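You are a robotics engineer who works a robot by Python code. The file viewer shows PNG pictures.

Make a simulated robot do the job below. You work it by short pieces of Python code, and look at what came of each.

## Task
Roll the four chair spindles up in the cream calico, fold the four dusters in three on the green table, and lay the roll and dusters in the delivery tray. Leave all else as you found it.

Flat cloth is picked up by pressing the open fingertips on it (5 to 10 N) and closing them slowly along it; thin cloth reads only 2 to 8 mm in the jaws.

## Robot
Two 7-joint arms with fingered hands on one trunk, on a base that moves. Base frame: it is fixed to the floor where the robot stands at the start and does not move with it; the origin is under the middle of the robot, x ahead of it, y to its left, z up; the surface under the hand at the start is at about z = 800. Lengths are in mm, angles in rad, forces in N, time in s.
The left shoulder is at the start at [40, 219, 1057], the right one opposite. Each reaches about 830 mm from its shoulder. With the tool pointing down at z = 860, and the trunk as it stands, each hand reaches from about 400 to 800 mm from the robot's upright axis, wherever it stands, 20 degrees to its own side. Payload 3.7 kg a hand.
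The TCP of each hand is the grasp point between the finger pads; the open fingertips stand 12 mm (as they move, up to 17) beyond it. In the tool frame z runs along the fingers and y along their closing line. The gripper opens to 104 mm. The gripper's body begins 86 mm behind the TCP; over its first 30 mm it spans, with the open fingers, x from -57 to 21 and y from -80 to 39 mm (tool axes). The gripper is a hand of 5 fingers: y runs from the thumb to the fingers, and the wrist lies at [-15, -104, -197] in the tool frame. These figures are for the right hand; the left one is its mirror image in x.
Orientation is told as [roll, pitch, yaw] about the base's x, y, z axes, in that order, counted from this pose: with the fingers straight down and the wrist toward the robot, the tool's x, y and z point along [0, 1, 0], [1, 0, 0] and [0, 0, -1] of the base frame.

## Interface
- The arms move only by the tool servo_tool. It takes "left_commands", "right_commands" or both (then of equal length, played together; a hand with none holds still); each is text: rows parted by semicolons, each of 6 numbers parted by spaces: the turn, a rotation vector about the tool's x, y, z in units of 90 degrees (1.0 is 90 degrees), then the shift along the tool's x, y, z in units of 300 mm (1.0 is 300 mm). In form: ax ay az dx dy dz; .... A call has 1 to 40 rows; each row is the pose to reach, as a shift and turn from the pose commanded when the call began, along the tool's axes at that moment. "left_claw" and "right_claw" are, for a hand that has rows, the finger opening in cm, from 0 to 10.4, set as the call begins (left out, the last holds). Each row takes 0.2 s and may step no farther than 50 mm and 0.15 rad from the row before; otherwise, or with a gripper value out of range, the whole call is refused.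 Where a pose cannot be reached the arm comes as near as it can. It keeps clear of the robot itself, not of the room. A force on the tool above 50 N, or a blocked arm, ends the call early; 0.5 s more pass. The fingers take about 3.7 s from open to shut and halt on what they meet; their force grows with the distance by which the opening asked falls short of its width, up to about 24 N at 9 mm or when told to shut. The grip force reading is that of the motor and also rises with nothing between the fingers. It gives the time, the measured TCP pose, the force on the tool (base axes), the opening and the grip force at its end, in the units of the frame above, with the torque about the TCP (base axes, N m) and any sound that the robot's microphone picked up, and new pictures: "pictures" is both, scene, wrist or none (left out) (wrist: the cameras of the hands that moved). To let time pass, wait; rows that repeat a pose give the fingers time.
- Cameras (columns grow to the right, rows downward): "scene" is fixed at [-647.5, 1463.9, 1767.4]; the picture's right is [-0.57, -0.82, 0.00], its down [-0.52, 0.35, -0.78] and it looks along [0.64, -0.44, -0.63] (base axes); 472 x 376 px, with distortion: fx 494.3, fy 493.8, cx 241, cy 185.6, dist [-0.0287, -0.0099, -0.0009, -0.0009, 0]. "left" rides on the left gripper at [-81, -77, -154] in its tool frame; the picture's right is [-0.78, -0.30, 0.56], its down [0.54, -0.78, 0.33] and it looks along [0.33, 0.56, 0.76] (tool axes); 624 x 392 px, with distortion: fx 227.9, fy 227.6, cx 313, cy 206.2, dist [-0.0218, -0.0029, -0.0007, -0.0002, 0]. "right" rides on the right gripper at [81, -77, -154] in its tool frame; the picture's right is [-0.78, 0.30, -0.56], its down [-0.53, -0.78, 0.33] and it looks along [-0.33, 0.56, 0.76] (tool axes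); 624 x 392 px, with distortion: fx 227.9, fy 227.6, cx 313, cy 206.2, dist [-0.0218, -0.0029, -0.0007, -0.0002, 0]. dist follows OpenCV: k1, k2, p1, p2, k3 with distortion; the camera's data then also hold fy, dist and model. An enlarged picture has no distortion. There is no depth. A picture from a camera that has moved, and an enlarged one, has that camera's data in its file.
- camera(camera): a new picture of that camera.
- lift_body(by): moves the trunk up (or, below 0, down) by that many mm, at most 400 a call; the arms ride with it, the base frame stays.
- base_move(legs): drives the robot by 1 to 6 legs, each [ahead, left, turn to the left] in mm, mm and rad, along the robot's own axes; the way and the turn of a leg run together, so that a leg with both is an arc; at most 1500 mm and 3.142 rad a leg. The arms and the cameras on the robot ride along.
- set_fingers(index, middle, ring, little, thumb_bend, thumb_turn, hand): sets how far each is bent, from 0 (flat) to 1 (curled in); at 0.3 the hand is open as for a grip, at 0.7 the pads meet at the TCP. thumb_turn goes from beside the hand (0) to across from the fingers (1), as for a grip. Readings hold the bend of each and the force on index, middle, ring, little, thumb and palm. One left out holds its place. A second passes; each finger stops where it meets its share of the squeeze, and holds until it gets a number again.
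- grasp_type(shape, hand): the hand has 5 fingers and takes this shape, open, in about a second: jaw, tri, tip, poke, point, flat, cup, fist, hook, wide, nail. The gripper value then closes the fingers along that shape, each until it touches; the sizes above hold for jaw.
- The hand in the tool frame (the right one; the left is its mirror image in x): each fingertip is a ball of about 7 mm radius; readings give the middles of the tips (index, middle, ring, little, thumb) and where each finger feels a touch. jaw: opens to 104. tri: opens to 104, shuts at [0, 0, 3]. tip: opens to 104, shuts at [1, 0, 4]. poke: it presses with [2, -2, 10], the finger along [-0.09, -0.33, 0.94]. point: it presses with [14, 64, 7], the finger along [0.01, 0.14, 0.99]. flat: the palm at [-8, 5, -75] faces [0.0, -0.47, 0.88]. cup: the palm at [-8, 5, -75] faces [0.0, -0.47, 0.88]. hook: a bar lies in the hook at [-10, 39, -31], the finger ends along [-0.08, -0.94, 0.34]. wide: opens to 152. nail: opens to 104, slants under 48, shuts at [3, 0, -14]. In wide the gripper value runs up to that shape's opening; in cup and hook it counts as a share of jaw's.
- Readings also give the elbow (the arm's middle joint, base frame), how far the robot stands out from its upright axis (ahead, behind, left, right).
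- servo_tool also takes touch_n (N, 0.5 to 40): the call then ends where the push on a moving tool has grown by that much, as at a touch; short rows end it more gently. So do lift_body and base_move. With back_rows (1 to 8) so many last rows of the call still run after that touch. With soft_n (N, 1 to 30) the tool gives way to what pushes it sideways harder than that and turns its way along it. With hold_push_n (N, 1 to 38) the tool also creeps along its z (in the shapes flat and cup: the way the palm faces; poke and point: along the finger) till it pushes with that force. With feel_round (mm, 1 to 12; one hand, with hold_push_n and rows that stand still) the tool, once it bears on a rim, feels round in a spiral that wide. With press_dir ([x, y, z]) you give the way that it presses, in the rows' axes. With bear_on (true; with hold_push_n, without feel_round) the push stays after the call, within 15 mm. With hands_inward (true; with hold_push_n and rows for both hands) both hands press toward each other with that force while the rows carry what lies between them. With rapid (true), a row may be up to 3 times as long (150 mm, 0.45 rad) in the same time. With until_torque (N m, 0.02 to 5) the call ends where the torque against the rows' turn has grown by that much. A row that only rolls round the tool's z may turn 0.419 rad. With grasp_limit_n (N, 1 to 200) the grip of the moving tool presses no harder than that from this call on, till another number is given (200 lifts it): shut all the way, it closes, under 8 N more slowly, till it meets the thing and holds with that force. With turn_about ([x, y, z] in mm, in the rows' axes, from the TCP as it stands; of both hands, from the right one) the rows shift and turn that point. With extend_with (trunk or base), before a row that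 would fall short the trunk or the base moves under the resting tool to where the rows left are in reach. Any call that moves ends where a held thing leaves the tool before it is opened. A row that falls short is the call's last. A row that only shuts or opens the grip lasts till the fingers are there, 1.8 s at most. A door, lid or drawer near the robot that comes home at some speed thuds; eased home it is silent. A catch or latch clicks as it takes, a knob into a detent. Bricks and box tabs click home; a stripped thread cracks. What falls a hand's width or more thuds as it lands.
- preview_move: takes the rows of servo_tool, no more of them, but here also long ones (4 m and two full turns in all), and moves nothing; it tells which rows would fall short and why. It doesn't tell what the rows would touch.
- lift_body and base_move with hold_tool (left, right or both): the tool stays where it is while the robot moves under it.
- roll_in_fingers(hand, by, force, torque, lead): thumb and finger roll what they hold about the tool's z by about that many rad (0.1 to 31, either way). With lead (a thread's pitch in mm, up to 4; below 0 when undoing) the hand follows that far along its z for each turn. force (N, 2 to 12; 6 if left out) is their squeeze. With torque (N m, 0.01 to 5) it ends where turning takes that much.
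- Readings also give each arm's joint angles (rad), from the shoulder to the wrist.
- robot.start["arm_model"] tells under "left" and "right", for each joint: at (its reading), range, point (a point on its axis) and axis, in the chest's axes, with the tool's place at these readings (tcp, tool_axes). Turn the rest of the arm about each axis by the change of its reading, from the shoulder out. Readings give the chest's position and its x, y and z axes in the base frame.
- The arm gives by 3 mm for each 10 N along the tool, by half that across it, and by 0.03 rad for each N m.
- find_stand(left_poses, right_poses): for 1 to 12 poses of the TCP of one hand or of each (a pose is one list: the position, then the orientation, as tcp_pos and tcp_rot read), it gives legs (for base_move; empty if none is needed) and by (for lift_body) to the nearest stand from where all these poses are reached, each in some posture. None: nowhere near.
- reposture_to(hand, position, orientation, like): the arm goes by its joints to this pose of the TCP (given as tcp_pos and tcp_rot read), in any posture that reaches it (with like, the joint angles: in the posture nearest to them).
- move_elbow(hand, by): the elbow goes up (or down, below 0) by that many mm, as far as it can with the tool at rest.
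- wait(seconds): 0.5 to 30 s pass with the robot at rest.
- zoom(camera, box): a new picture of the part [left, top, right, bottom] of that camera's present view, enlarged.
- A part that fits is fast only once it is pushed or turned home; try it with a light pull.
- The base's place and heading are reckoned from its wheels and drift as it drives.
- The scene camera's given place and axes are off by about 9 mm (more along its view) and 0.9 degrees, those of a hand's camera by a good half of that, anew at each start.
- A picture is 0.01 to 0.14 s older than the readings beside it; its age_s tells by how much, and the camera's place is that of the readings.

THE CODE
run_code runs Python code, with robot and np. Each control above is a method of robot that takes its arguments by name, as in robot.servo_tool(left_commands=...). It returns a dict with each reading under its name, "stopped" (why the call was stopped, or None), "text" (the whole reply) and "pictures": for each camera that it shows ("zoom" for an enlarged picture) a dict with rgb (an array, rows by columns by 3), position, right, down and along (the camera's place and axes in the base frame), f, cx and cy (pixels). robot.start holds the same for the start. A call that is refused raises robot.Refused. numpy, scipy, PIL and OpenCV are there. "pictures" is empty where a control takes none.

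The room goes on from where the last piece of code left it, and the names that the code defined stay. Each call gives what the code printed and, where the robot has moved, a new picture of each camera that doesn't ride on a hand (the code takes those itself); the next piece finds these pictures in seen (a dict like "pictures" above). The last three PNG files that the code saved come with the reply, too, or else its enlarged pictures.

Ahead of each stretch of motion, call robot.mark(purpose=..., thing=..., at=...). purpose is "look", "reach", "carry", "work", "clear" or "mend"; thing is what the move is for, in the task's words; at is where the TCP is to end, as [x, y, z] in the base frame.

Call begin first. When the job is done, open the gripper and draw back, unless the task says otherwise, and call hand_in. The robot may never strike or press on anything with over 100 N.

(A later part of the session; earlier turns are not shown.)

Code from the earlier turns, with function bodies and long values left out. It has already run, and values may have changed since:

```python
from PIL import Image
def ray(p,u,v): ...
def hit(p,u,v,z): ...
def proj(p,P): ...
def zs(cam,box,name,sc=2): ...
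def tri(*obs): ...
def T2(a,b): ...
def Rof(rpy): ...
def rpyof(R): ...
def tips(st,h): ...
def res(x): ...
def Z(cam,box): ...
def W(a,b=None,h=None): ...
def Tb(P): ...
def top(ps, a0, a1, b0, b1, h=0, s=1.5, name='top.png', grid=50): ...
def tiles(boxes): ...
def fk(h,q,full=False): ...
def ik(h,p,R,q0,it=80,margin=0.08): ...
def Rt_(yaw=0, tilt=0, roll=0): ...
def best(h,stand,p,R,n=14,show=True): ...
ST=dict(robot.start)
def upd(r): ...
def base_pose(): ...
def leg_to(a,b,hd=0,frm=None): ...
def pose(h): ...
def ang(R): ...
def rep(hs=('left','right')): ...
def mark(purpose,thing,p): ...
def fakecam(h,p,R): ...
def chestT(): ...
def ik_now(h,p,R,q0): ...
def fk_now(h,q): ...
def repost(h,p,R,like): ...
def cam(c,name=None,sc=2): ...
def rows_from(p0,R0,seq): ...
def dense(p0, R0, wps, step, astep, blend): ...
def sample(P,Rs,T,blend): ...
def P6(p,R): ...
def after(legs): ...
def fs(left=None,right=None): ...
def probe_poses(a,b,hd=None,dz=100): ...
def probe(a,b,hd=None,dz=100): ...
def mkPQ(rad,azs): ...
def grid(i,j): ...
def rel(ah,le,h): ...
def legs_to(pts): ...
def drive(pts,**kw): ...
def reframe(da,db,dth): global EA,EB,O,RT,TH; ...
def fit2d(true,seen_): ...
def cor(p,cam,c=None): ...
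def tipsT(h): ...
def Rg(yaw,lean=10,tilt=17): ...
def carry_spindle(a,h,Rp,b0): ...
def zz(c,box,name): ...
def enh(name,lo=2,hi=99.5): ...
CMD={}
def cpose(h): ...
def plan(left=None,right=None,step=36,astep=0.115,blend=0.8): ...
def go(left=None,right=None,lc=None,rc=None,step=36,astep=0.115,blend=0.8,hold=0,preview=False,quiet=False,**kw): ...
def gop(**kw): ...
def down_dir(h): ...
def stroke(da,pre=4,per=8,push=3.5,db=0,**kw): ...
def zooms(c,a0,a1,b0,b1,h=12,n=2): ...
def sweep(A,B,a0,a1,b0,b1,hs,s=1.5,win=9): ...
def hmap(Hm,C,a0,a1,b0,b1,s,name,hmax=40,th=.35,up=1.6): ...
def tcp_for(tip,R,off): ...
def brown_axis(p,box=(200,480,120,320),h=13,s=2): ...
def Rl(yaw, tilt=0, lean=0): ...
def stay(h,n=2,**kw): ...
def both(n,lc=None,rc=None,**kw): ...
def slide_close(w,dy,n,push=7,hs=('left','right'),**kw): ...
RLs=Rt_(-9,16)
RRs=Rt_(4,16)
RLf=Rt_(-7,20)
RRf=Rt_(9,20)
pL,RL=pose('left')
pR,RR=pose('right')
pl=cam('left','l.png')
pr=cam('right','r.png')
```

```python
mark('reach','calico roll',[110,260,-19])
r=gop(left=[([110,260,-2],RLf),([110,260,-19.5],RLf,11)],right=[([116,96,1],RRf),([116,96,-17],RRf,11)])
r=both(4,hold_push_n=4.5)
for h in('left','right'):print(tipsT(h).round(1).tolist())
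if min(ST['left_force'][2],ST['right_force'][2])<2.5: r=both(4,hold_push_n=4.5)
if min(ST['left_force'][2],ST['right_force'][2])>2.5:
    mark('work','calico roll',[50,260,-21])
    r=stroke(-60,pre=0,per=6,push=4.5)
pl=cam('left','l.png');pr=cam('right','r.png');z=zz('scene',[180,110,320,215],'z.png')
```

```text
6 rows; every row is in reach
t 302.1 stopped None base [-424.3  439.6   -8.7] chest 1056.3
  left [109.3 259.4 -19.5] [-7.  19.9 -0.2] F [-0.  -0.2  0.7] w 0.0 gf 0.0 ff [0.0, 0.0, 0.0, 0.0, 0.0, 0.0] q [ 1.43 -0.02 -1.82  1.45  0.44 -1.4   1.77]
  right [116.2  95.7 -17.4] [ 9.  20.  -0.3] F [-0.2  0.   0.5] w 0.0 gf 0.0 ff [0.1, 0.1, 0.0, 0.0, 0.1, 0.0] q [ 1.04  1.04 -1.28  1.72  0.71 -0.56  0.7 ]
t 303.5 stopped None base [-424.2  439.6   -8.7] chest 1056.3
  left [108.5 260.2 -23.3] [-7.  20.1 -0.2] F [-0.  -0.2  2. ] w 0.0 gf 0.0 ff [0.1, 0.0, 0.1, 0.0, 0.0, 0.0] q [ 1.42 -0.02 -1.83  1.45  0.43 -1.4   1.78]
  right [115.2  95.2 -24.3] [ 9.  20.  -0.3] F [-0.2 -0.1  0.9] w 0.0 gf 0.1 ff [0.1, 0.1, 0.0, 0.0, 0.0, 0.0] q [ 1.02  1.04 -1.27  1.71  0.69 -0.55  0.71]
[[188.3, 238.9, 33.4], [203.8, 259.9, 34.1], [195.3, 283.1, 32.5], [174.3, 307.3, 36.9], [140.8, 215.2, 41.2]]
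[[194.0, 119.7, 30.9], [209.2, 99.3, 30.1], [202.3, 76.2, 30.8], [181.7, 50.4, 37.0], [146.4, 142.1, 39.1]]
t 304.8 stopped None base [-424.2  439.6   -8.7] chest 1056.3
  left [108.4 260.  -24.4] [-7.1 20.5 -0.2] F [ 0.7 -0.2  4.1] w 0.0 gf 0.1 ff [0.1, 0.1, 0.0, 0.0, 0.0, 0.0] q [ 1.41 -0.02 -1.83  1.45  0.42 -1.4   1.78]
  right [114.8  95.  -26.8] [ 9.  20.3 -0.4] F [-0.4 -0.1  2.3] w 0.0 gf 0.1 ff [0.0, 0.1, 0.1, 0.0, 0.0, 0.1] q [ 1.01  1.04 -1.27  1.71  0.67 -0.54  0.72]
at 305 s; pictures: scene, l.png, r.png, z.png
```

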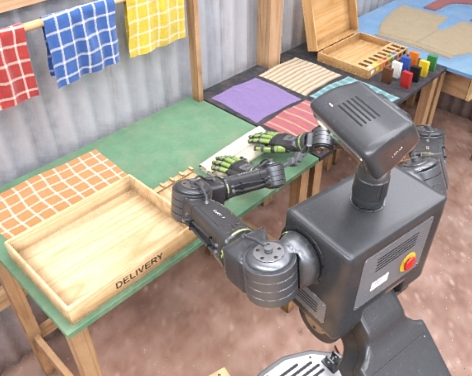

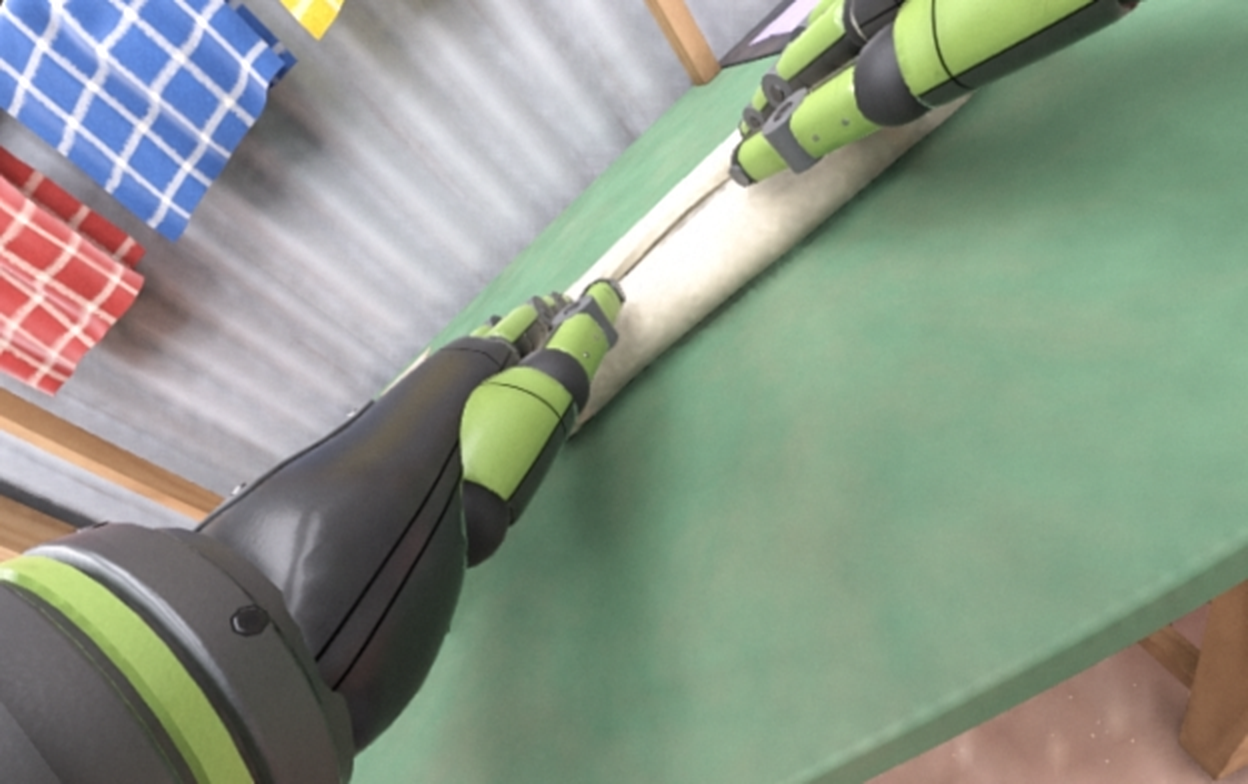

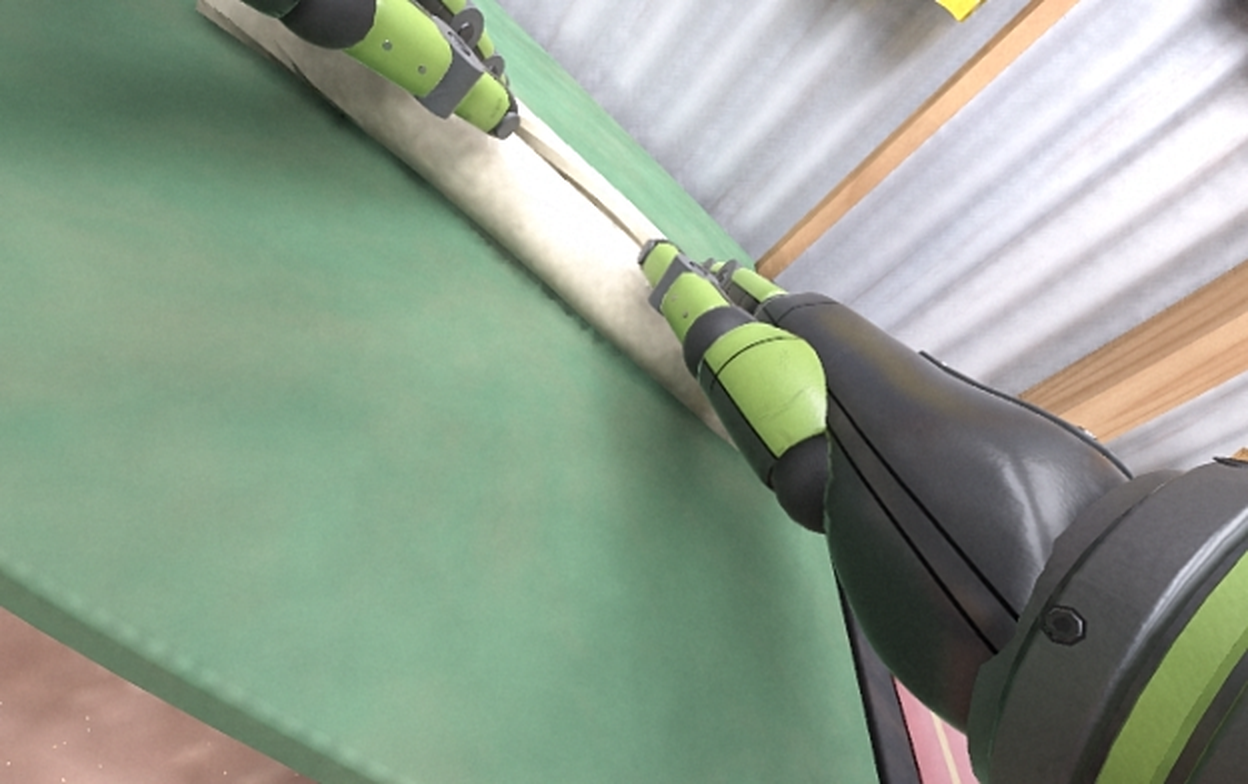

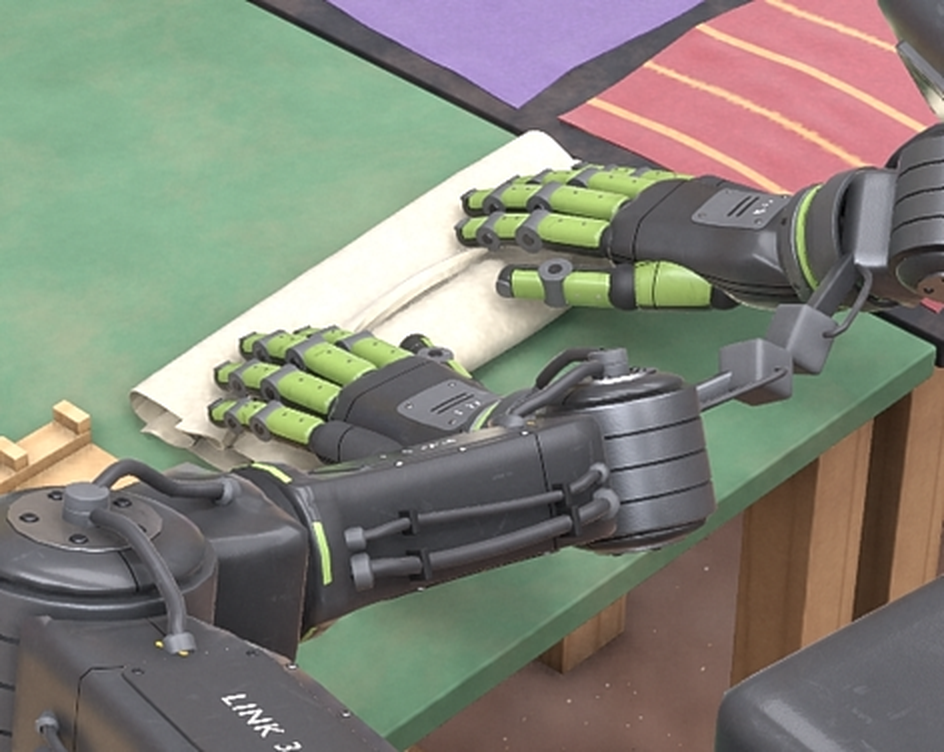

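```python
ztop0=top([z],0,300,-10,360,26,2.2,'t1.png')
mark('work','calico roll',[50,260,-24])
r=stroke(-60,pre=0,per=6,push=4.5)
pl=cam('left','l.png');pr=cam('right','r.png');z=zz('scene',[180,110,320,215],'z.png')
top([z],0,300,-10,360,26,2.2,'t2.png');enh('t1.png');enh('t2.png')
Image.fromarray(np.hstack([np.array(Image.open('t1.png')),np.array(Image.open('t2.png'))])).save('top.png');pr=cam('right','r.png');z=zz('scene',[180,110,320,215],'z.png')
```

```text
t 307.3 stopped None base [-424.2  439.6   -8.7] chest 1056.5
  left [ 48.6 259.4 -23.3] [-7.1 20.3  0.1] F [ 0.8 -0.9  4.2] w 0.0 gf 0.0 ff [0.0, 0.1, 0.0, 0.0, 0.0, 0.0] q [ 1.39 -0.03 -1.82  1.62  0.39 -1.58  1.85]
  right [ 54.6  95.1 -26.7] [ 9.  20.5 -0.3] F [ 0.2 -0.6  3.3] w 96.0 gf 0.1 ff [0.0, 0.0, 0.0, 0.1, 0.1, 0.1] q [ 0.88  1.19 -1.2   1.94  0.53 -0.55  0.87]
[]
[[128.3, 238.7, 32.6], [143.0, 258.5, 32.9], [135.2, 281.9, 32.9], [114.2, 306.1, 37.3], [79.8, 214.0, 39.3]]
[[134.1, 119.1, 30.3], [146.8, 98.5, 28.8], [142.1, 75.3, 31.4], [120.5, 50.1, 35.1], [85.2, 141.9, 37.1]]
at 307 s; pictures: scene, top.png, r.png, z.png
```

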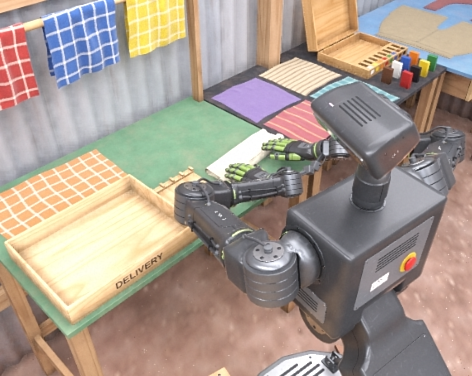

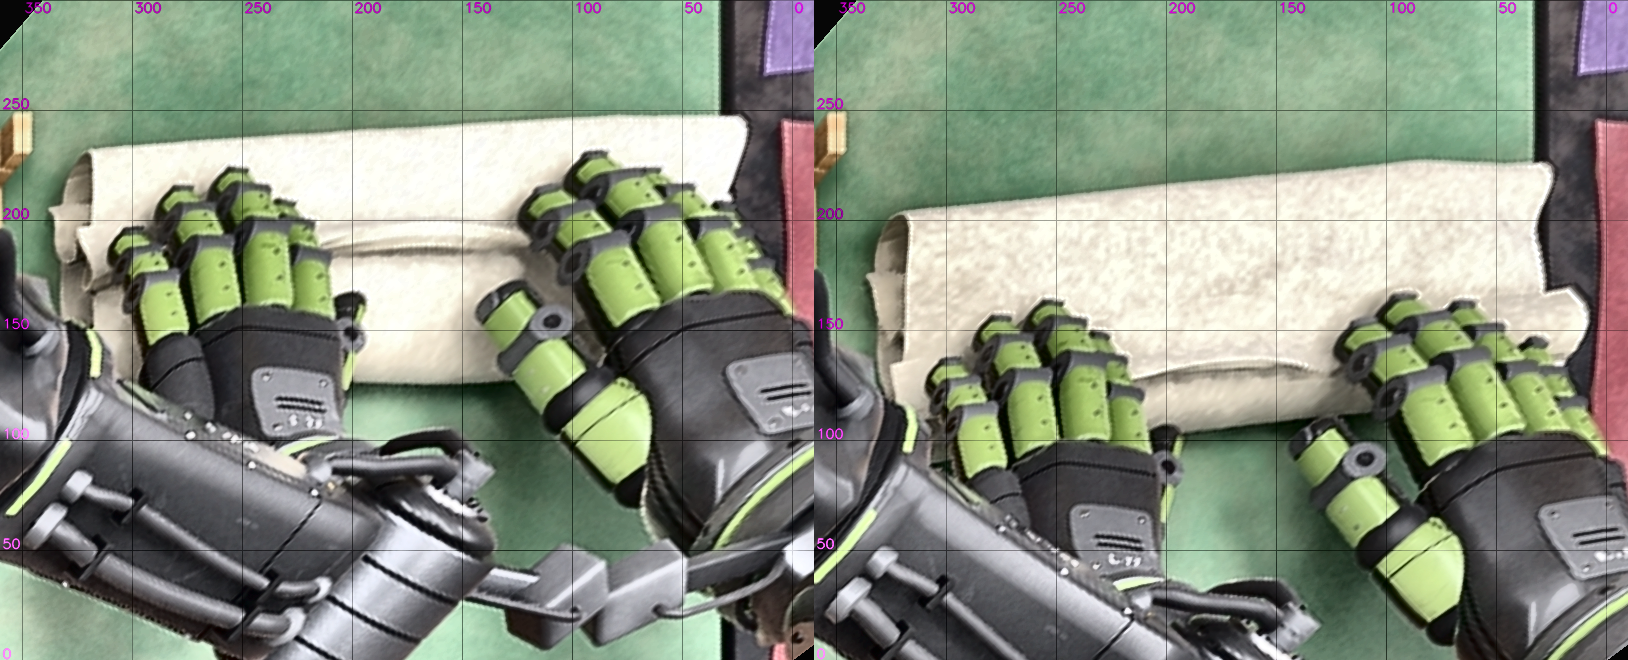

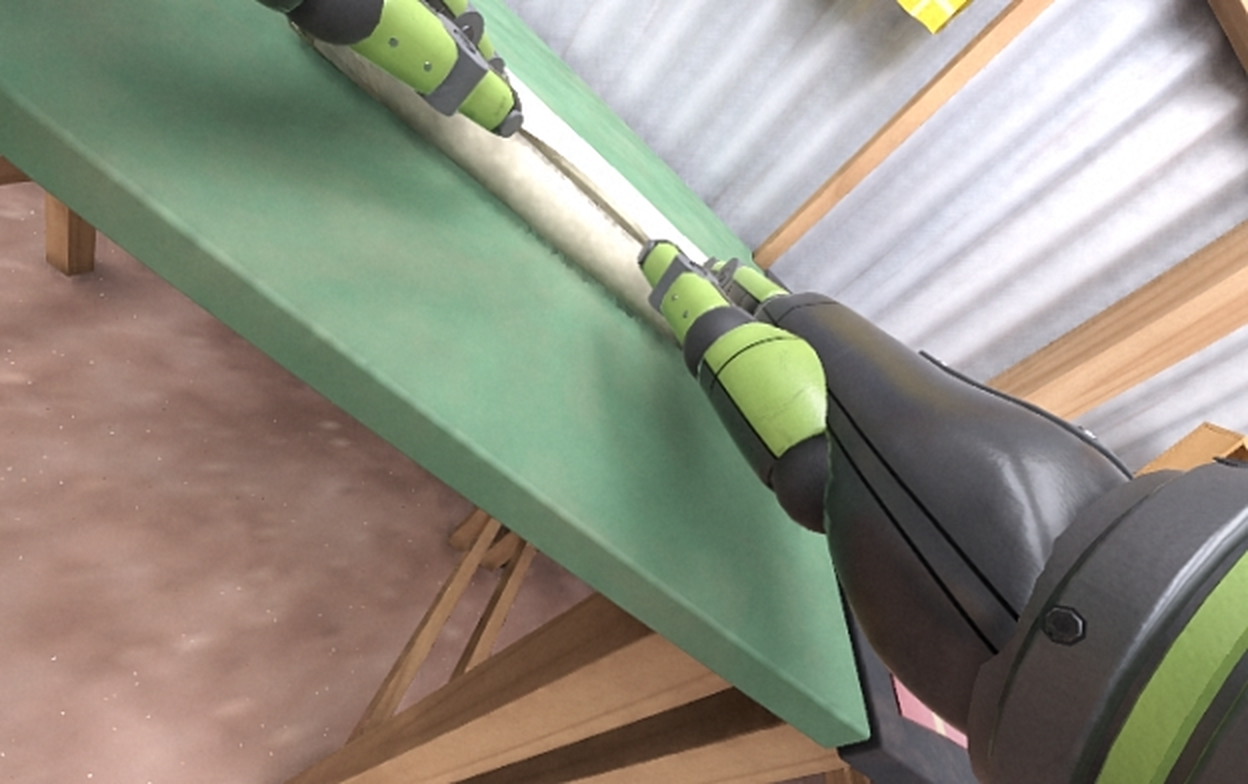

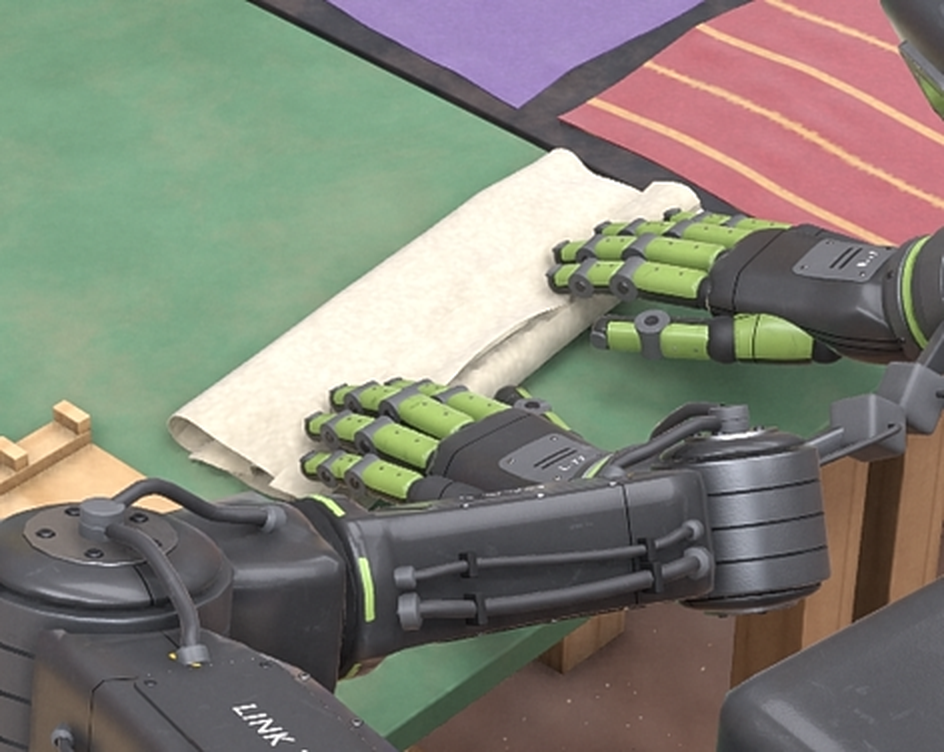

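```python
def stroke2(dl,dr,n,push=4.5):
    a={}
    for h,da in(('left',dl),('right',dr)):
        p,R=cpose(h);a[h+'_commands']=rows_from(p,R,[(p+np.array([da,0,0])*(i+1)/n,R) for i in range(n)])
    r=upd(robot.servo_tool(hold_push_n=push,**a));CMD.clear();rep()
    print([l for l in r['text'].split('\n') if l.startswith('heard') or 'short' in l])
    for h in('left','right'):print(tipsT(h).round(1).tolist())
mark('work','calico roll',[8,260,-24])
stroke2(-40,-44,7)
z=zz('scene',[190,120,330,225],'z.png')
top([z],0,300,-10,360,26,2.2,'top.png');enh('top.png');z1=zz('right',[150,0,400,200],'z1.png')
```

```text
t 309.3 stopped None base [-424.3  439.6   -8.7] chest 1056.4
  left [  8.9 259.6 -24.1] [-7.1 19.9 -0. ] F [ 0.3 -0.4  1.2] w 0.0 gf 0.1 ff [0.0, 0.0, 0.0, 0.0, 0.0, 0.0] q [ 1.36 -0.06 -1.82  1.71  0.38 -1.7   1.89]
  right [  9.8  94.5 -28.2] [ 9.  20.1 -0.3] F [-0.4 -0.   0.4] w 0.0 gf 0.1 ff [0.1, 0.2, 0.0, 0.0, 0.0, 0.1] q [ 0.78  1.31 -1.17  2.08  0.42 -0.55  0.98]
[]
[[88.7, 237.1, 31.1], [102.9, 258.8, 29.7], [95.9, 282.1, 31.4], [75.0, 306.4, 36.0], [40.6, 214.2, 38.3]]
[[89.1, 119.2, 27.0], [101.3, 99.3, 21.7], [96.5, 74.9, 27.6], [76.1, 49.6, 33.2], [40.9, 141.4, 35.3]]
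at 310 s; pictures: scene, z.png, top.png, z1.png
```

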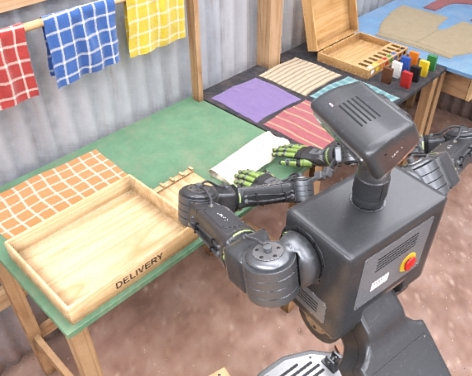

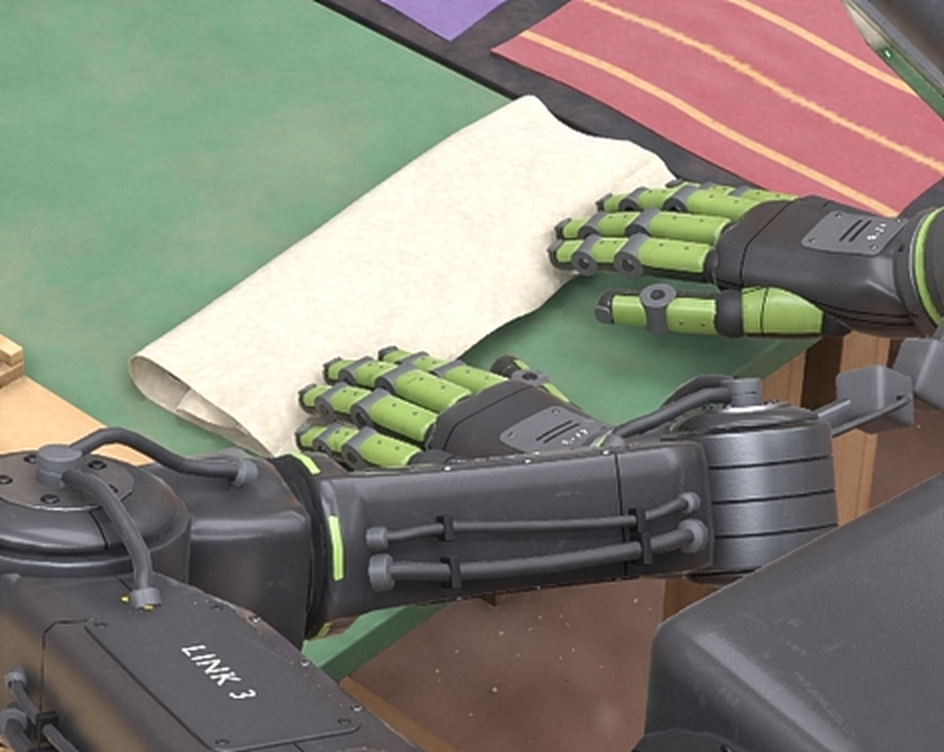

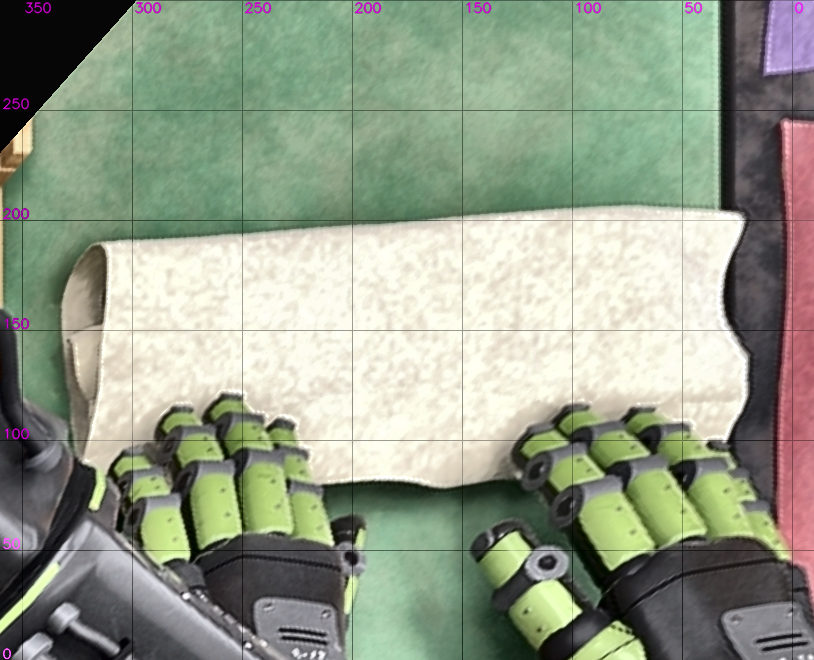

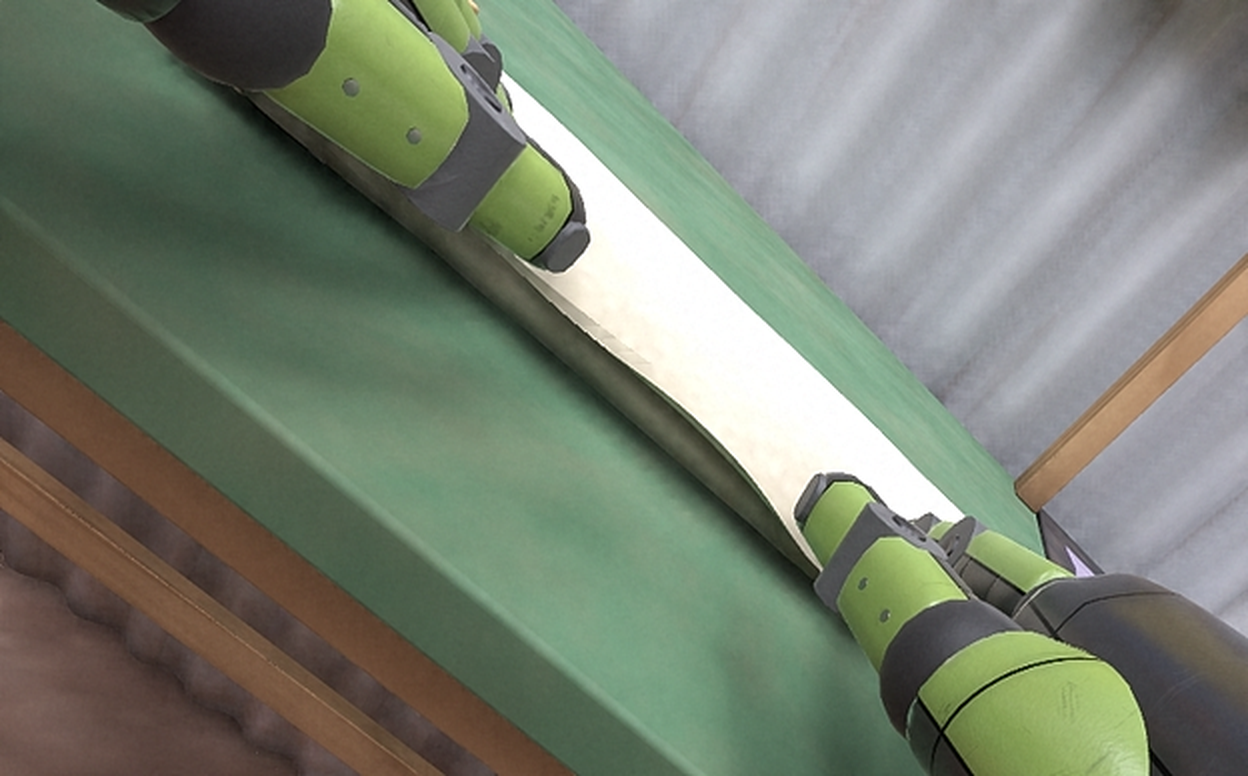

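```python
mark('reach','calico roll',[60,260,-26])
r=gop(left=[([16,260,-13],RLf,16),([52,260,-13],RLf,20),([59,260,-25.5],RLf,10)],right=[([18,95,-13],RRf,16),([64,95,-14],RRf,20),([71,95,-29],RRf,10)])
r=both(3,hold_push_n=4.5)
if min(ST['left_force'][2],ST['right_force'][2])<1.8: r=both(3,hold_push_n=4.5)
mark('work','calico roll',[-10,260,-26])
stroke2(-68,-76,12)
z=zz('scene',[200,130,340,235],'z.png')
top([z],-20,280,-10,360,26,2.2,'top.png');enh('top.png');z1=zz('right',[150,0,400,200],'z1.png')
```

```text
7 rows; every row is in reach
t 311.8 stopped None base [-424.2  439.6   -8.7] chest 1054.1
  left [ 58.9 260.9 -24.5] [-7.1 20.3 -0. ] F [-0.2 -0.4  3. ] w 0.0 gf 0.1 ff [0.0, 0.0, 0.1, 0.0, 0.0, 0.0] q [ 1.29 -0.   -1.7   1.6   0.29 -1.59  1.73]
  right [ 71.5  96.3 -27.8] [ 9.4 20.1  0.1] F [-0.4 -0.   2.5] w 0.0 gf 0.0 ff [0.0, 0.1, 0.0, 0.0, 0.0, 0.0] q [ 0.91  1.15 -1.2   1.87  0.62 -0.55  0.78]
t 313.0 stopped None base [-424.2  439.6   -8.7] chest 1054.0
  left [ 58.8 260.4 -24.6] [-7.1 20.5 -0. ] F [ 0.3 -0.4  4.5] w 0.0 gf 0.0 ff [0.0, 0.1, 0.0, 0.0, 0.0, 0.0] q [ 1.29 -0.01 -1.71  1.6   0.29 -1.59  1.73]
  right [ 71.6  95.2 -28.1] [ 9.5 20.6 -0.1] F [-1.4  0.1  4.5] w 0.0 gf 0.0 ff [0.0, 0.0, 0.0, 0.0, 0.0, 0.1] q [ 0.9   1.15 -1.2   1.87  0.6  -0.54  0.78]
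t 315.9 stopped None base [-424.3  439.6   -8.7] chest 1054.0
  left [ -9.  260.1 -24.8] [-7.2 20.  -0. ] F [ 0.4 -0.4  1.2] w 0.0 gf 0.0 ff [0.1, 0.1, 0.0, 0.0, 0.1, 0.0] q [ 1.23 -0.05 -1.72  1.76  0.26 -1.79  1.79]
  right [ -3.7  95.9 -26.7] [ 9.4 20.1  0. ] F [ 0.6 -0.8  2.5] w 96.0 gf 0.0 ff [0.0, 0.0, 0.1, 0.0, 0.0, 0.0] q [ 0.73  1.35 -1.13  2.12  0.41 -0.53  1.  ]
[]
[[70.8, 237.8, 32.1], [83.1, 258.5, 27.5], [77.9, 282.5, 30.9], [57.0, 306.8, 35.4], [22.5, 214.7, 37.7]]
[[75.6, 120.3, 30.0], [89.2, 99.8, 27.7], [83.9, 77.1, 30.8], [63.0, 51.3, 34.5], [27.0, 142.7, 37.0]]
at 317 s; pictures: scene, z.png, top.png, z1.png
```

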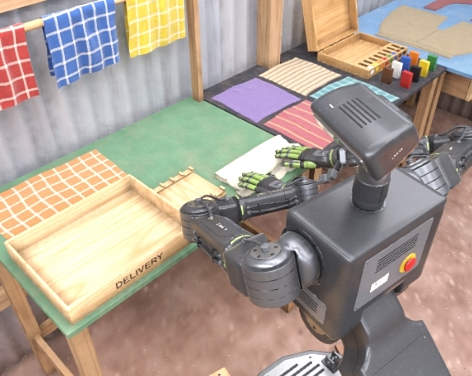

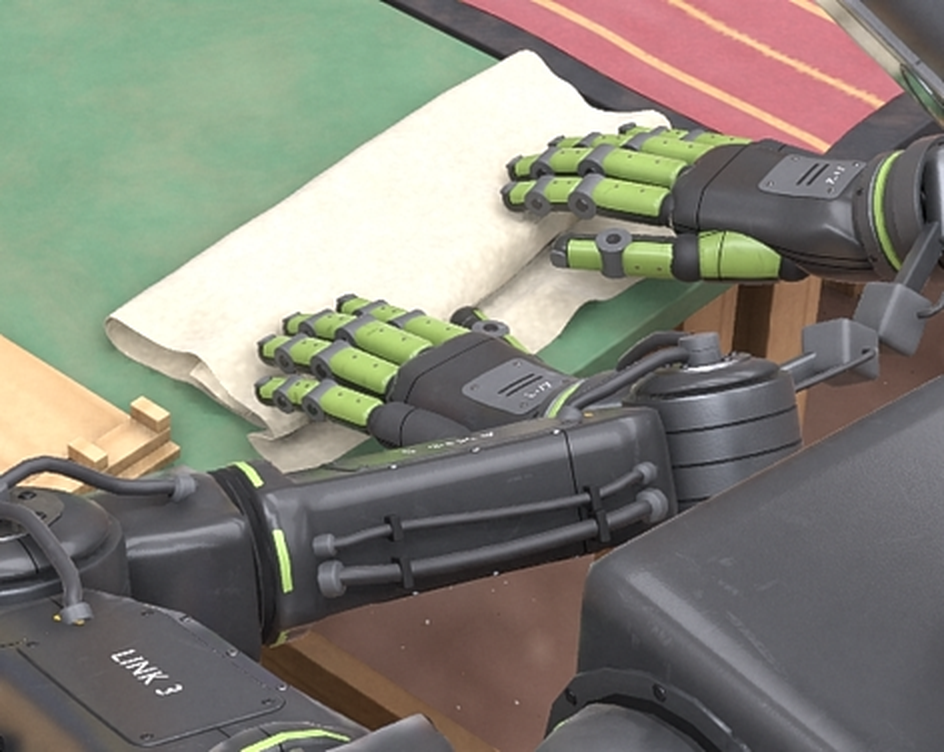

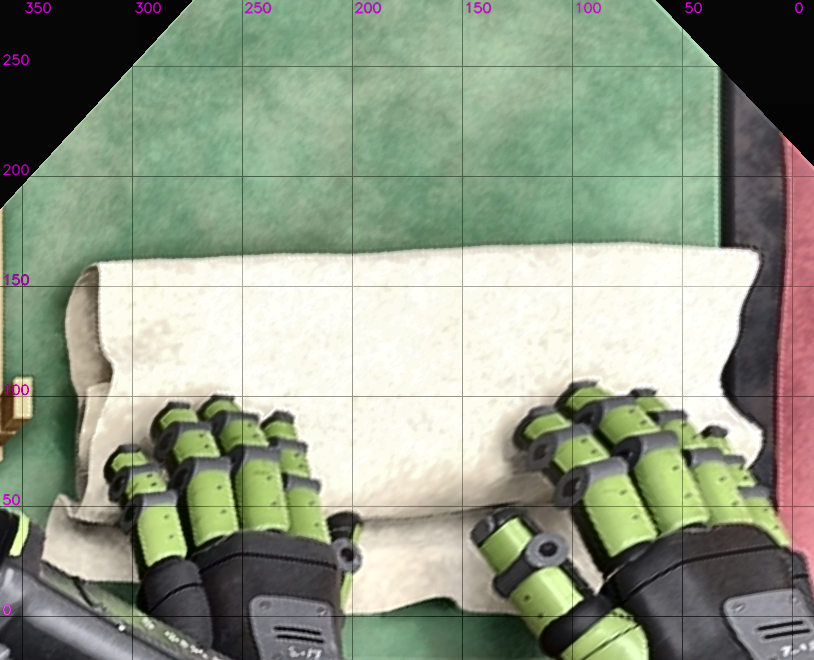

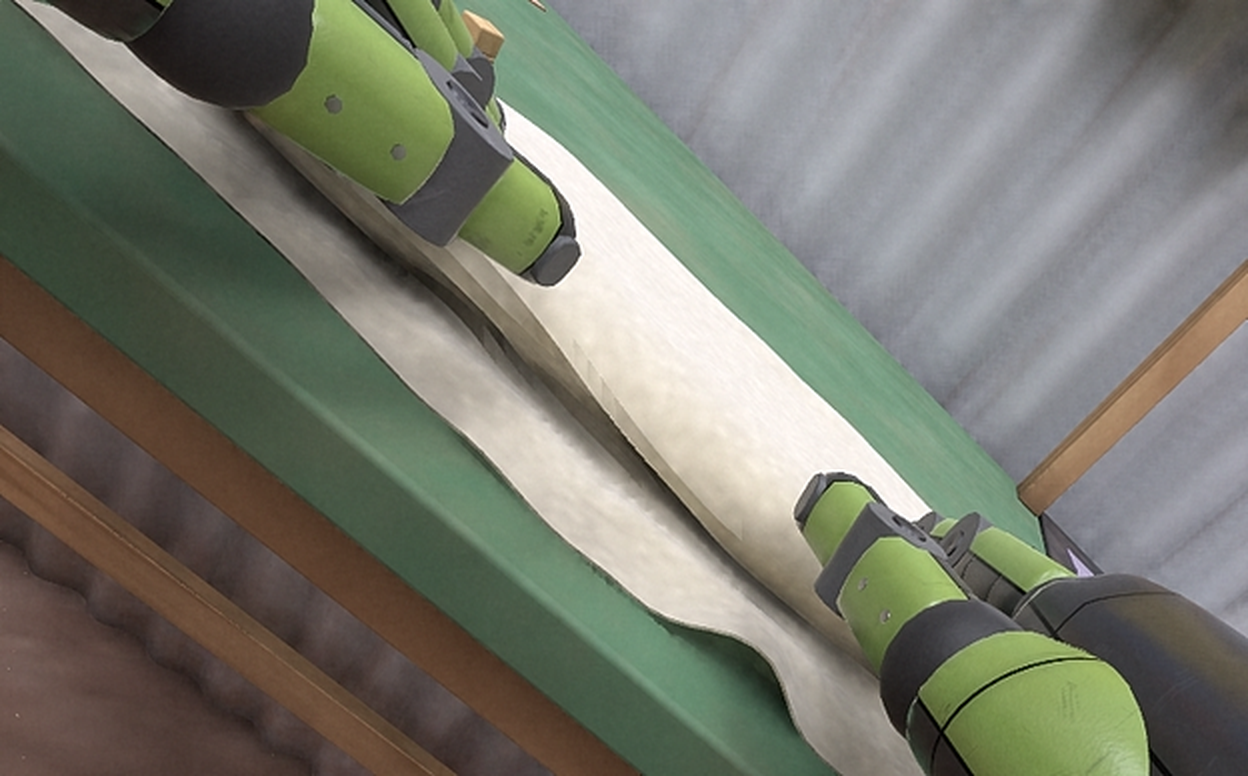

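```python
pL,RL=pose('left');pR,RR=pose('right')
RLw=Rt_(1,1)
mark('reach','calico roll',[108,176,62])
r=gop(left=[(pL+[0,0,18],RL,14),([50,225,45],Rt_(-4,12)),([104,178,64],RLw)],right=[(pR+[0,0,18],RR,14),([20,30,50],Rt_(14,14)),([55,-45,90],Rt_(22,6))])
upd(robot.grasp_type(shape='wide',hand='left'));upd(robot.grasp_type(shape='jaw',hand='right'));rep()
print(tipsT('left').round(1),np.round(ST['left_fingertips'],1))
pl=cam('left','l.png');pr=cam('right','r.png');top([pr,pl],-20,230,-10,350,20,2.6,'top.png');enh('top.png')
```

```text
9 rows; every row is in reach
t 320.0 stopped None base [-424.3  439.5   -8.7] chest 1055.0
  left [104.3 178.   63.8] [1.2 1.  0.2] F [ 0.   0.  -0.4] w 96.0 gf 0.0 ff [0.0, 0.0, 0.0, 0.2, 0.0, 0.0] q [ 1.53 -0.39 -1.48  0.78  0.82 -1.48  1.36]
  right [ 54.2 -46.2  88.8] [22.   5.6  0.2] F [-0.3  0.3  0. ] w 0.0 gf 0.1 ff [0.0, 0.0, 0.0, 0.0, 0.0, 0.0] q [ 1.25  1.21 -1.06  1.41  1.72 -1.06 -0.43]
t 321.9 stopped None base [-424.3  439.6   -8.7] chest 1055.0
  left [104.2 178.3  64. ] [1.2 1.  0.3] F [ 0.1 -0.  -0.3] w 151.8 gf 0.0 ff [0.1, 0.0, 0.0, 0.1, 0.0, 0.0] q [ 1.53 -0.39 -1.48  0.79  0.82 -1.48  1.36]
  right [ 54.1 -46.3  88.5] [22.   5.6  0.2] F [-0.4  0.2 -0.1] w 96.7 gf 0.0 ff [0.0, 0.0, 0.0, 0.0, 0.1, 0.0] q [ 1.25  1.21 -1.06  1.41  1.72 -1.06 -0.42]
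[[186.6 174.4  80.4]
 [187.1 191.4  79.2]
 [187.2 207.6  82.4]
 [180.2 225.3 103.5]
 [ 21.2 176.7  77.5]] [[ -5.6  82.6 -14.9]
 [ 11.4  83.4 -13.6]
 [ 27.6  84.  -16.8]
 [ 45.6  77.7 -37.9]
 [  0.3 -82.7 -15. ]]
at 322 s; pictures: scene, l.png, r.png, top.png
```

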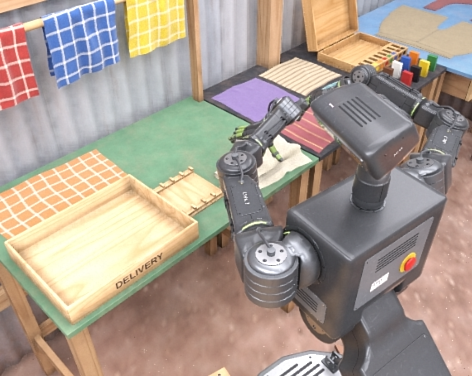

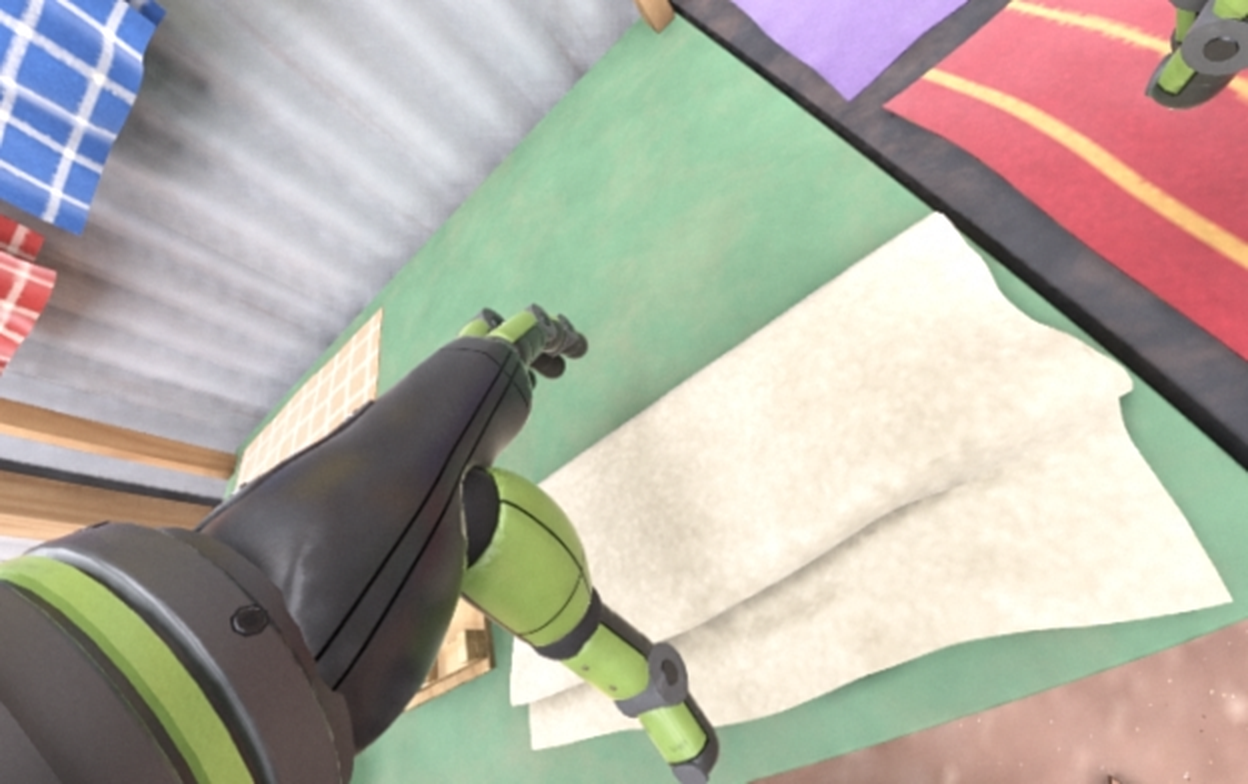

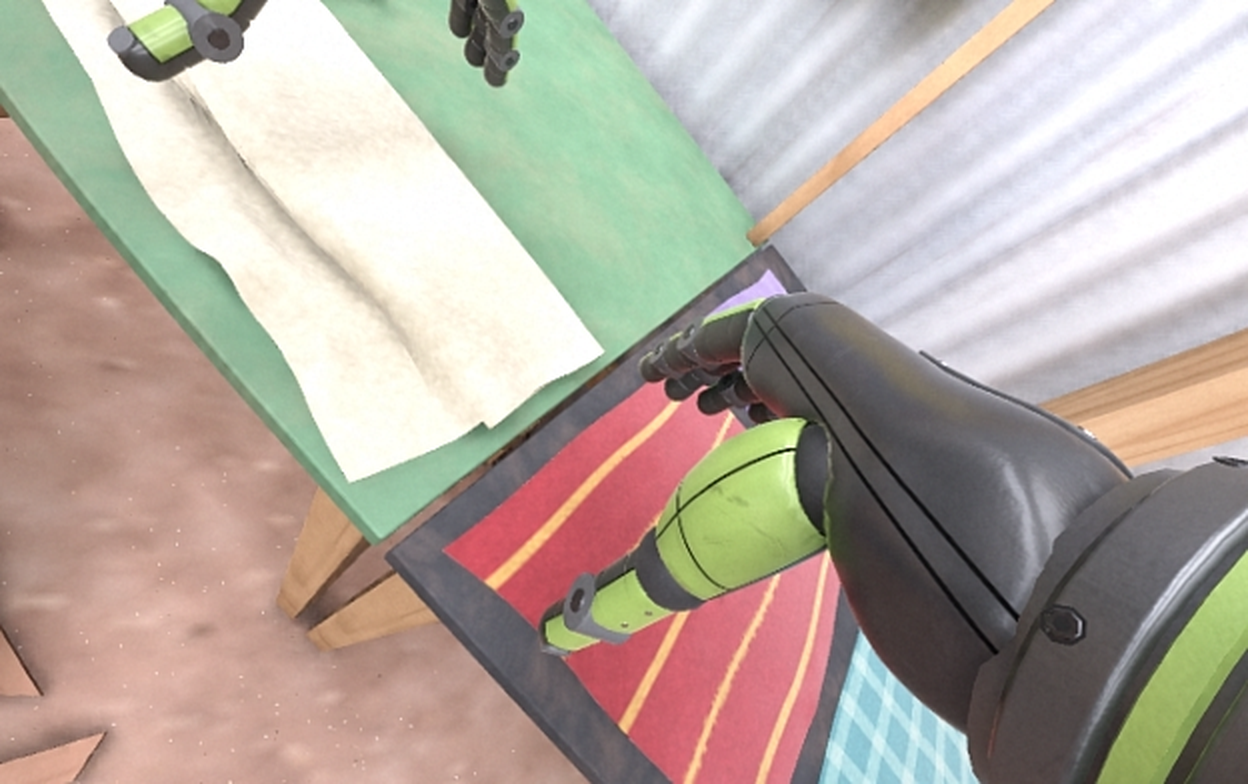

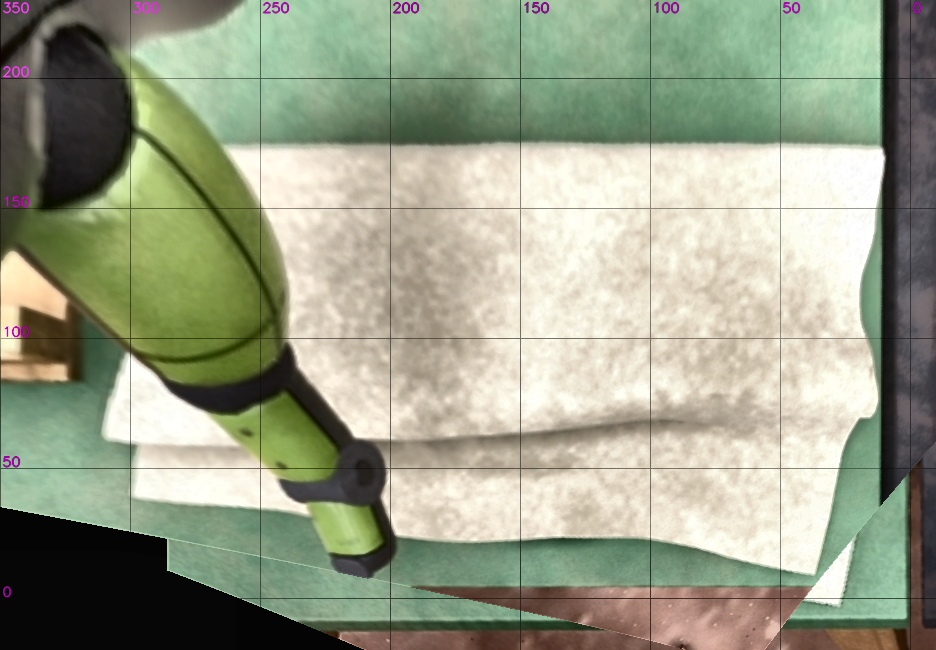

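```python
RLw=Rt_(-1,2)
mark('reach','calico roll',[119,177,17])
r=gop(left=[([119,177,46],RLw,20),([119,177,17],RLw,14)],lc=134)
if r and not r['stopped']:
    stay('left',1,c=88,grasp_limit_n=18);rep(['left']);print(tipsT('left').round(1))
    stay('left',1,c=40,grasp_limit_n=18);rep(['left']);print(tipsT('left').round(1),[l for l in ST['text'].split('\n') if 'heard' in l])
pl=cam('left','l.png');pr=cam('right','r.png');z=zz('scene',[190,115,330,220],'z.png')
```

```text
5 rows; every row is in reach
t 323.8 stopped None base [-424.3  439.6   -8.7] chest 1055.0
  left [119.  176.8  17. ] [-0.7  1.7 -0.2] F [ 0.1 -0.2 -0.1] w 132.4 gf 0.1 ff [0.0, 0.0, 0.0, 0.0, 0.0, 0.0] q [ 1.44 -0.4  -1.52  0.72  0.76 -1.35  1.34]
t 325.7 stopped None base [-424.2  439.6   -8.7] chest 1055.0
  left [118.9 176.8  19.9] [-0.9  1.8 -0.2] F [0.1 0.4 6.8] w 92.5 gf 16.3 ff [0.2, 0.9, 0.1, 0.0, 0.9, 0.1] q [ 1.44 -0.4  -1.52  0.72  0.76 -1.36  1.33]
[[169.3 169.6  18.4]
 [168.2 186.9  16.8]
 [168.4 203.9  21.5]
 [165.2 218.4  35. ]
 [ 58.8 177.   17.4]]
t 326.2 stopped None base [-424.2  439.6   -8.7] chest 1055.0
  left [118.7 176.6  20. ] [-0.9  1.8 -0.2] F [-0.1  0.5  6.7] w 93.5 gf 17.2 ff [0.3, 1.1, 0.1, 0.1, 1.0, 0.1] q [ 1.44 -0.4  -1.52  0.72  0.76 -1.36  1.33]
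[[169.4 171.2  17.2]
 [169.1 187.   17.9]
 [168.3 203.7  21.6]
 [164.  218.2  34.4]
 [ 60.3 177.   16. ]] []
at 328 s; pictures: scene, l.png, r.png, z.png
```

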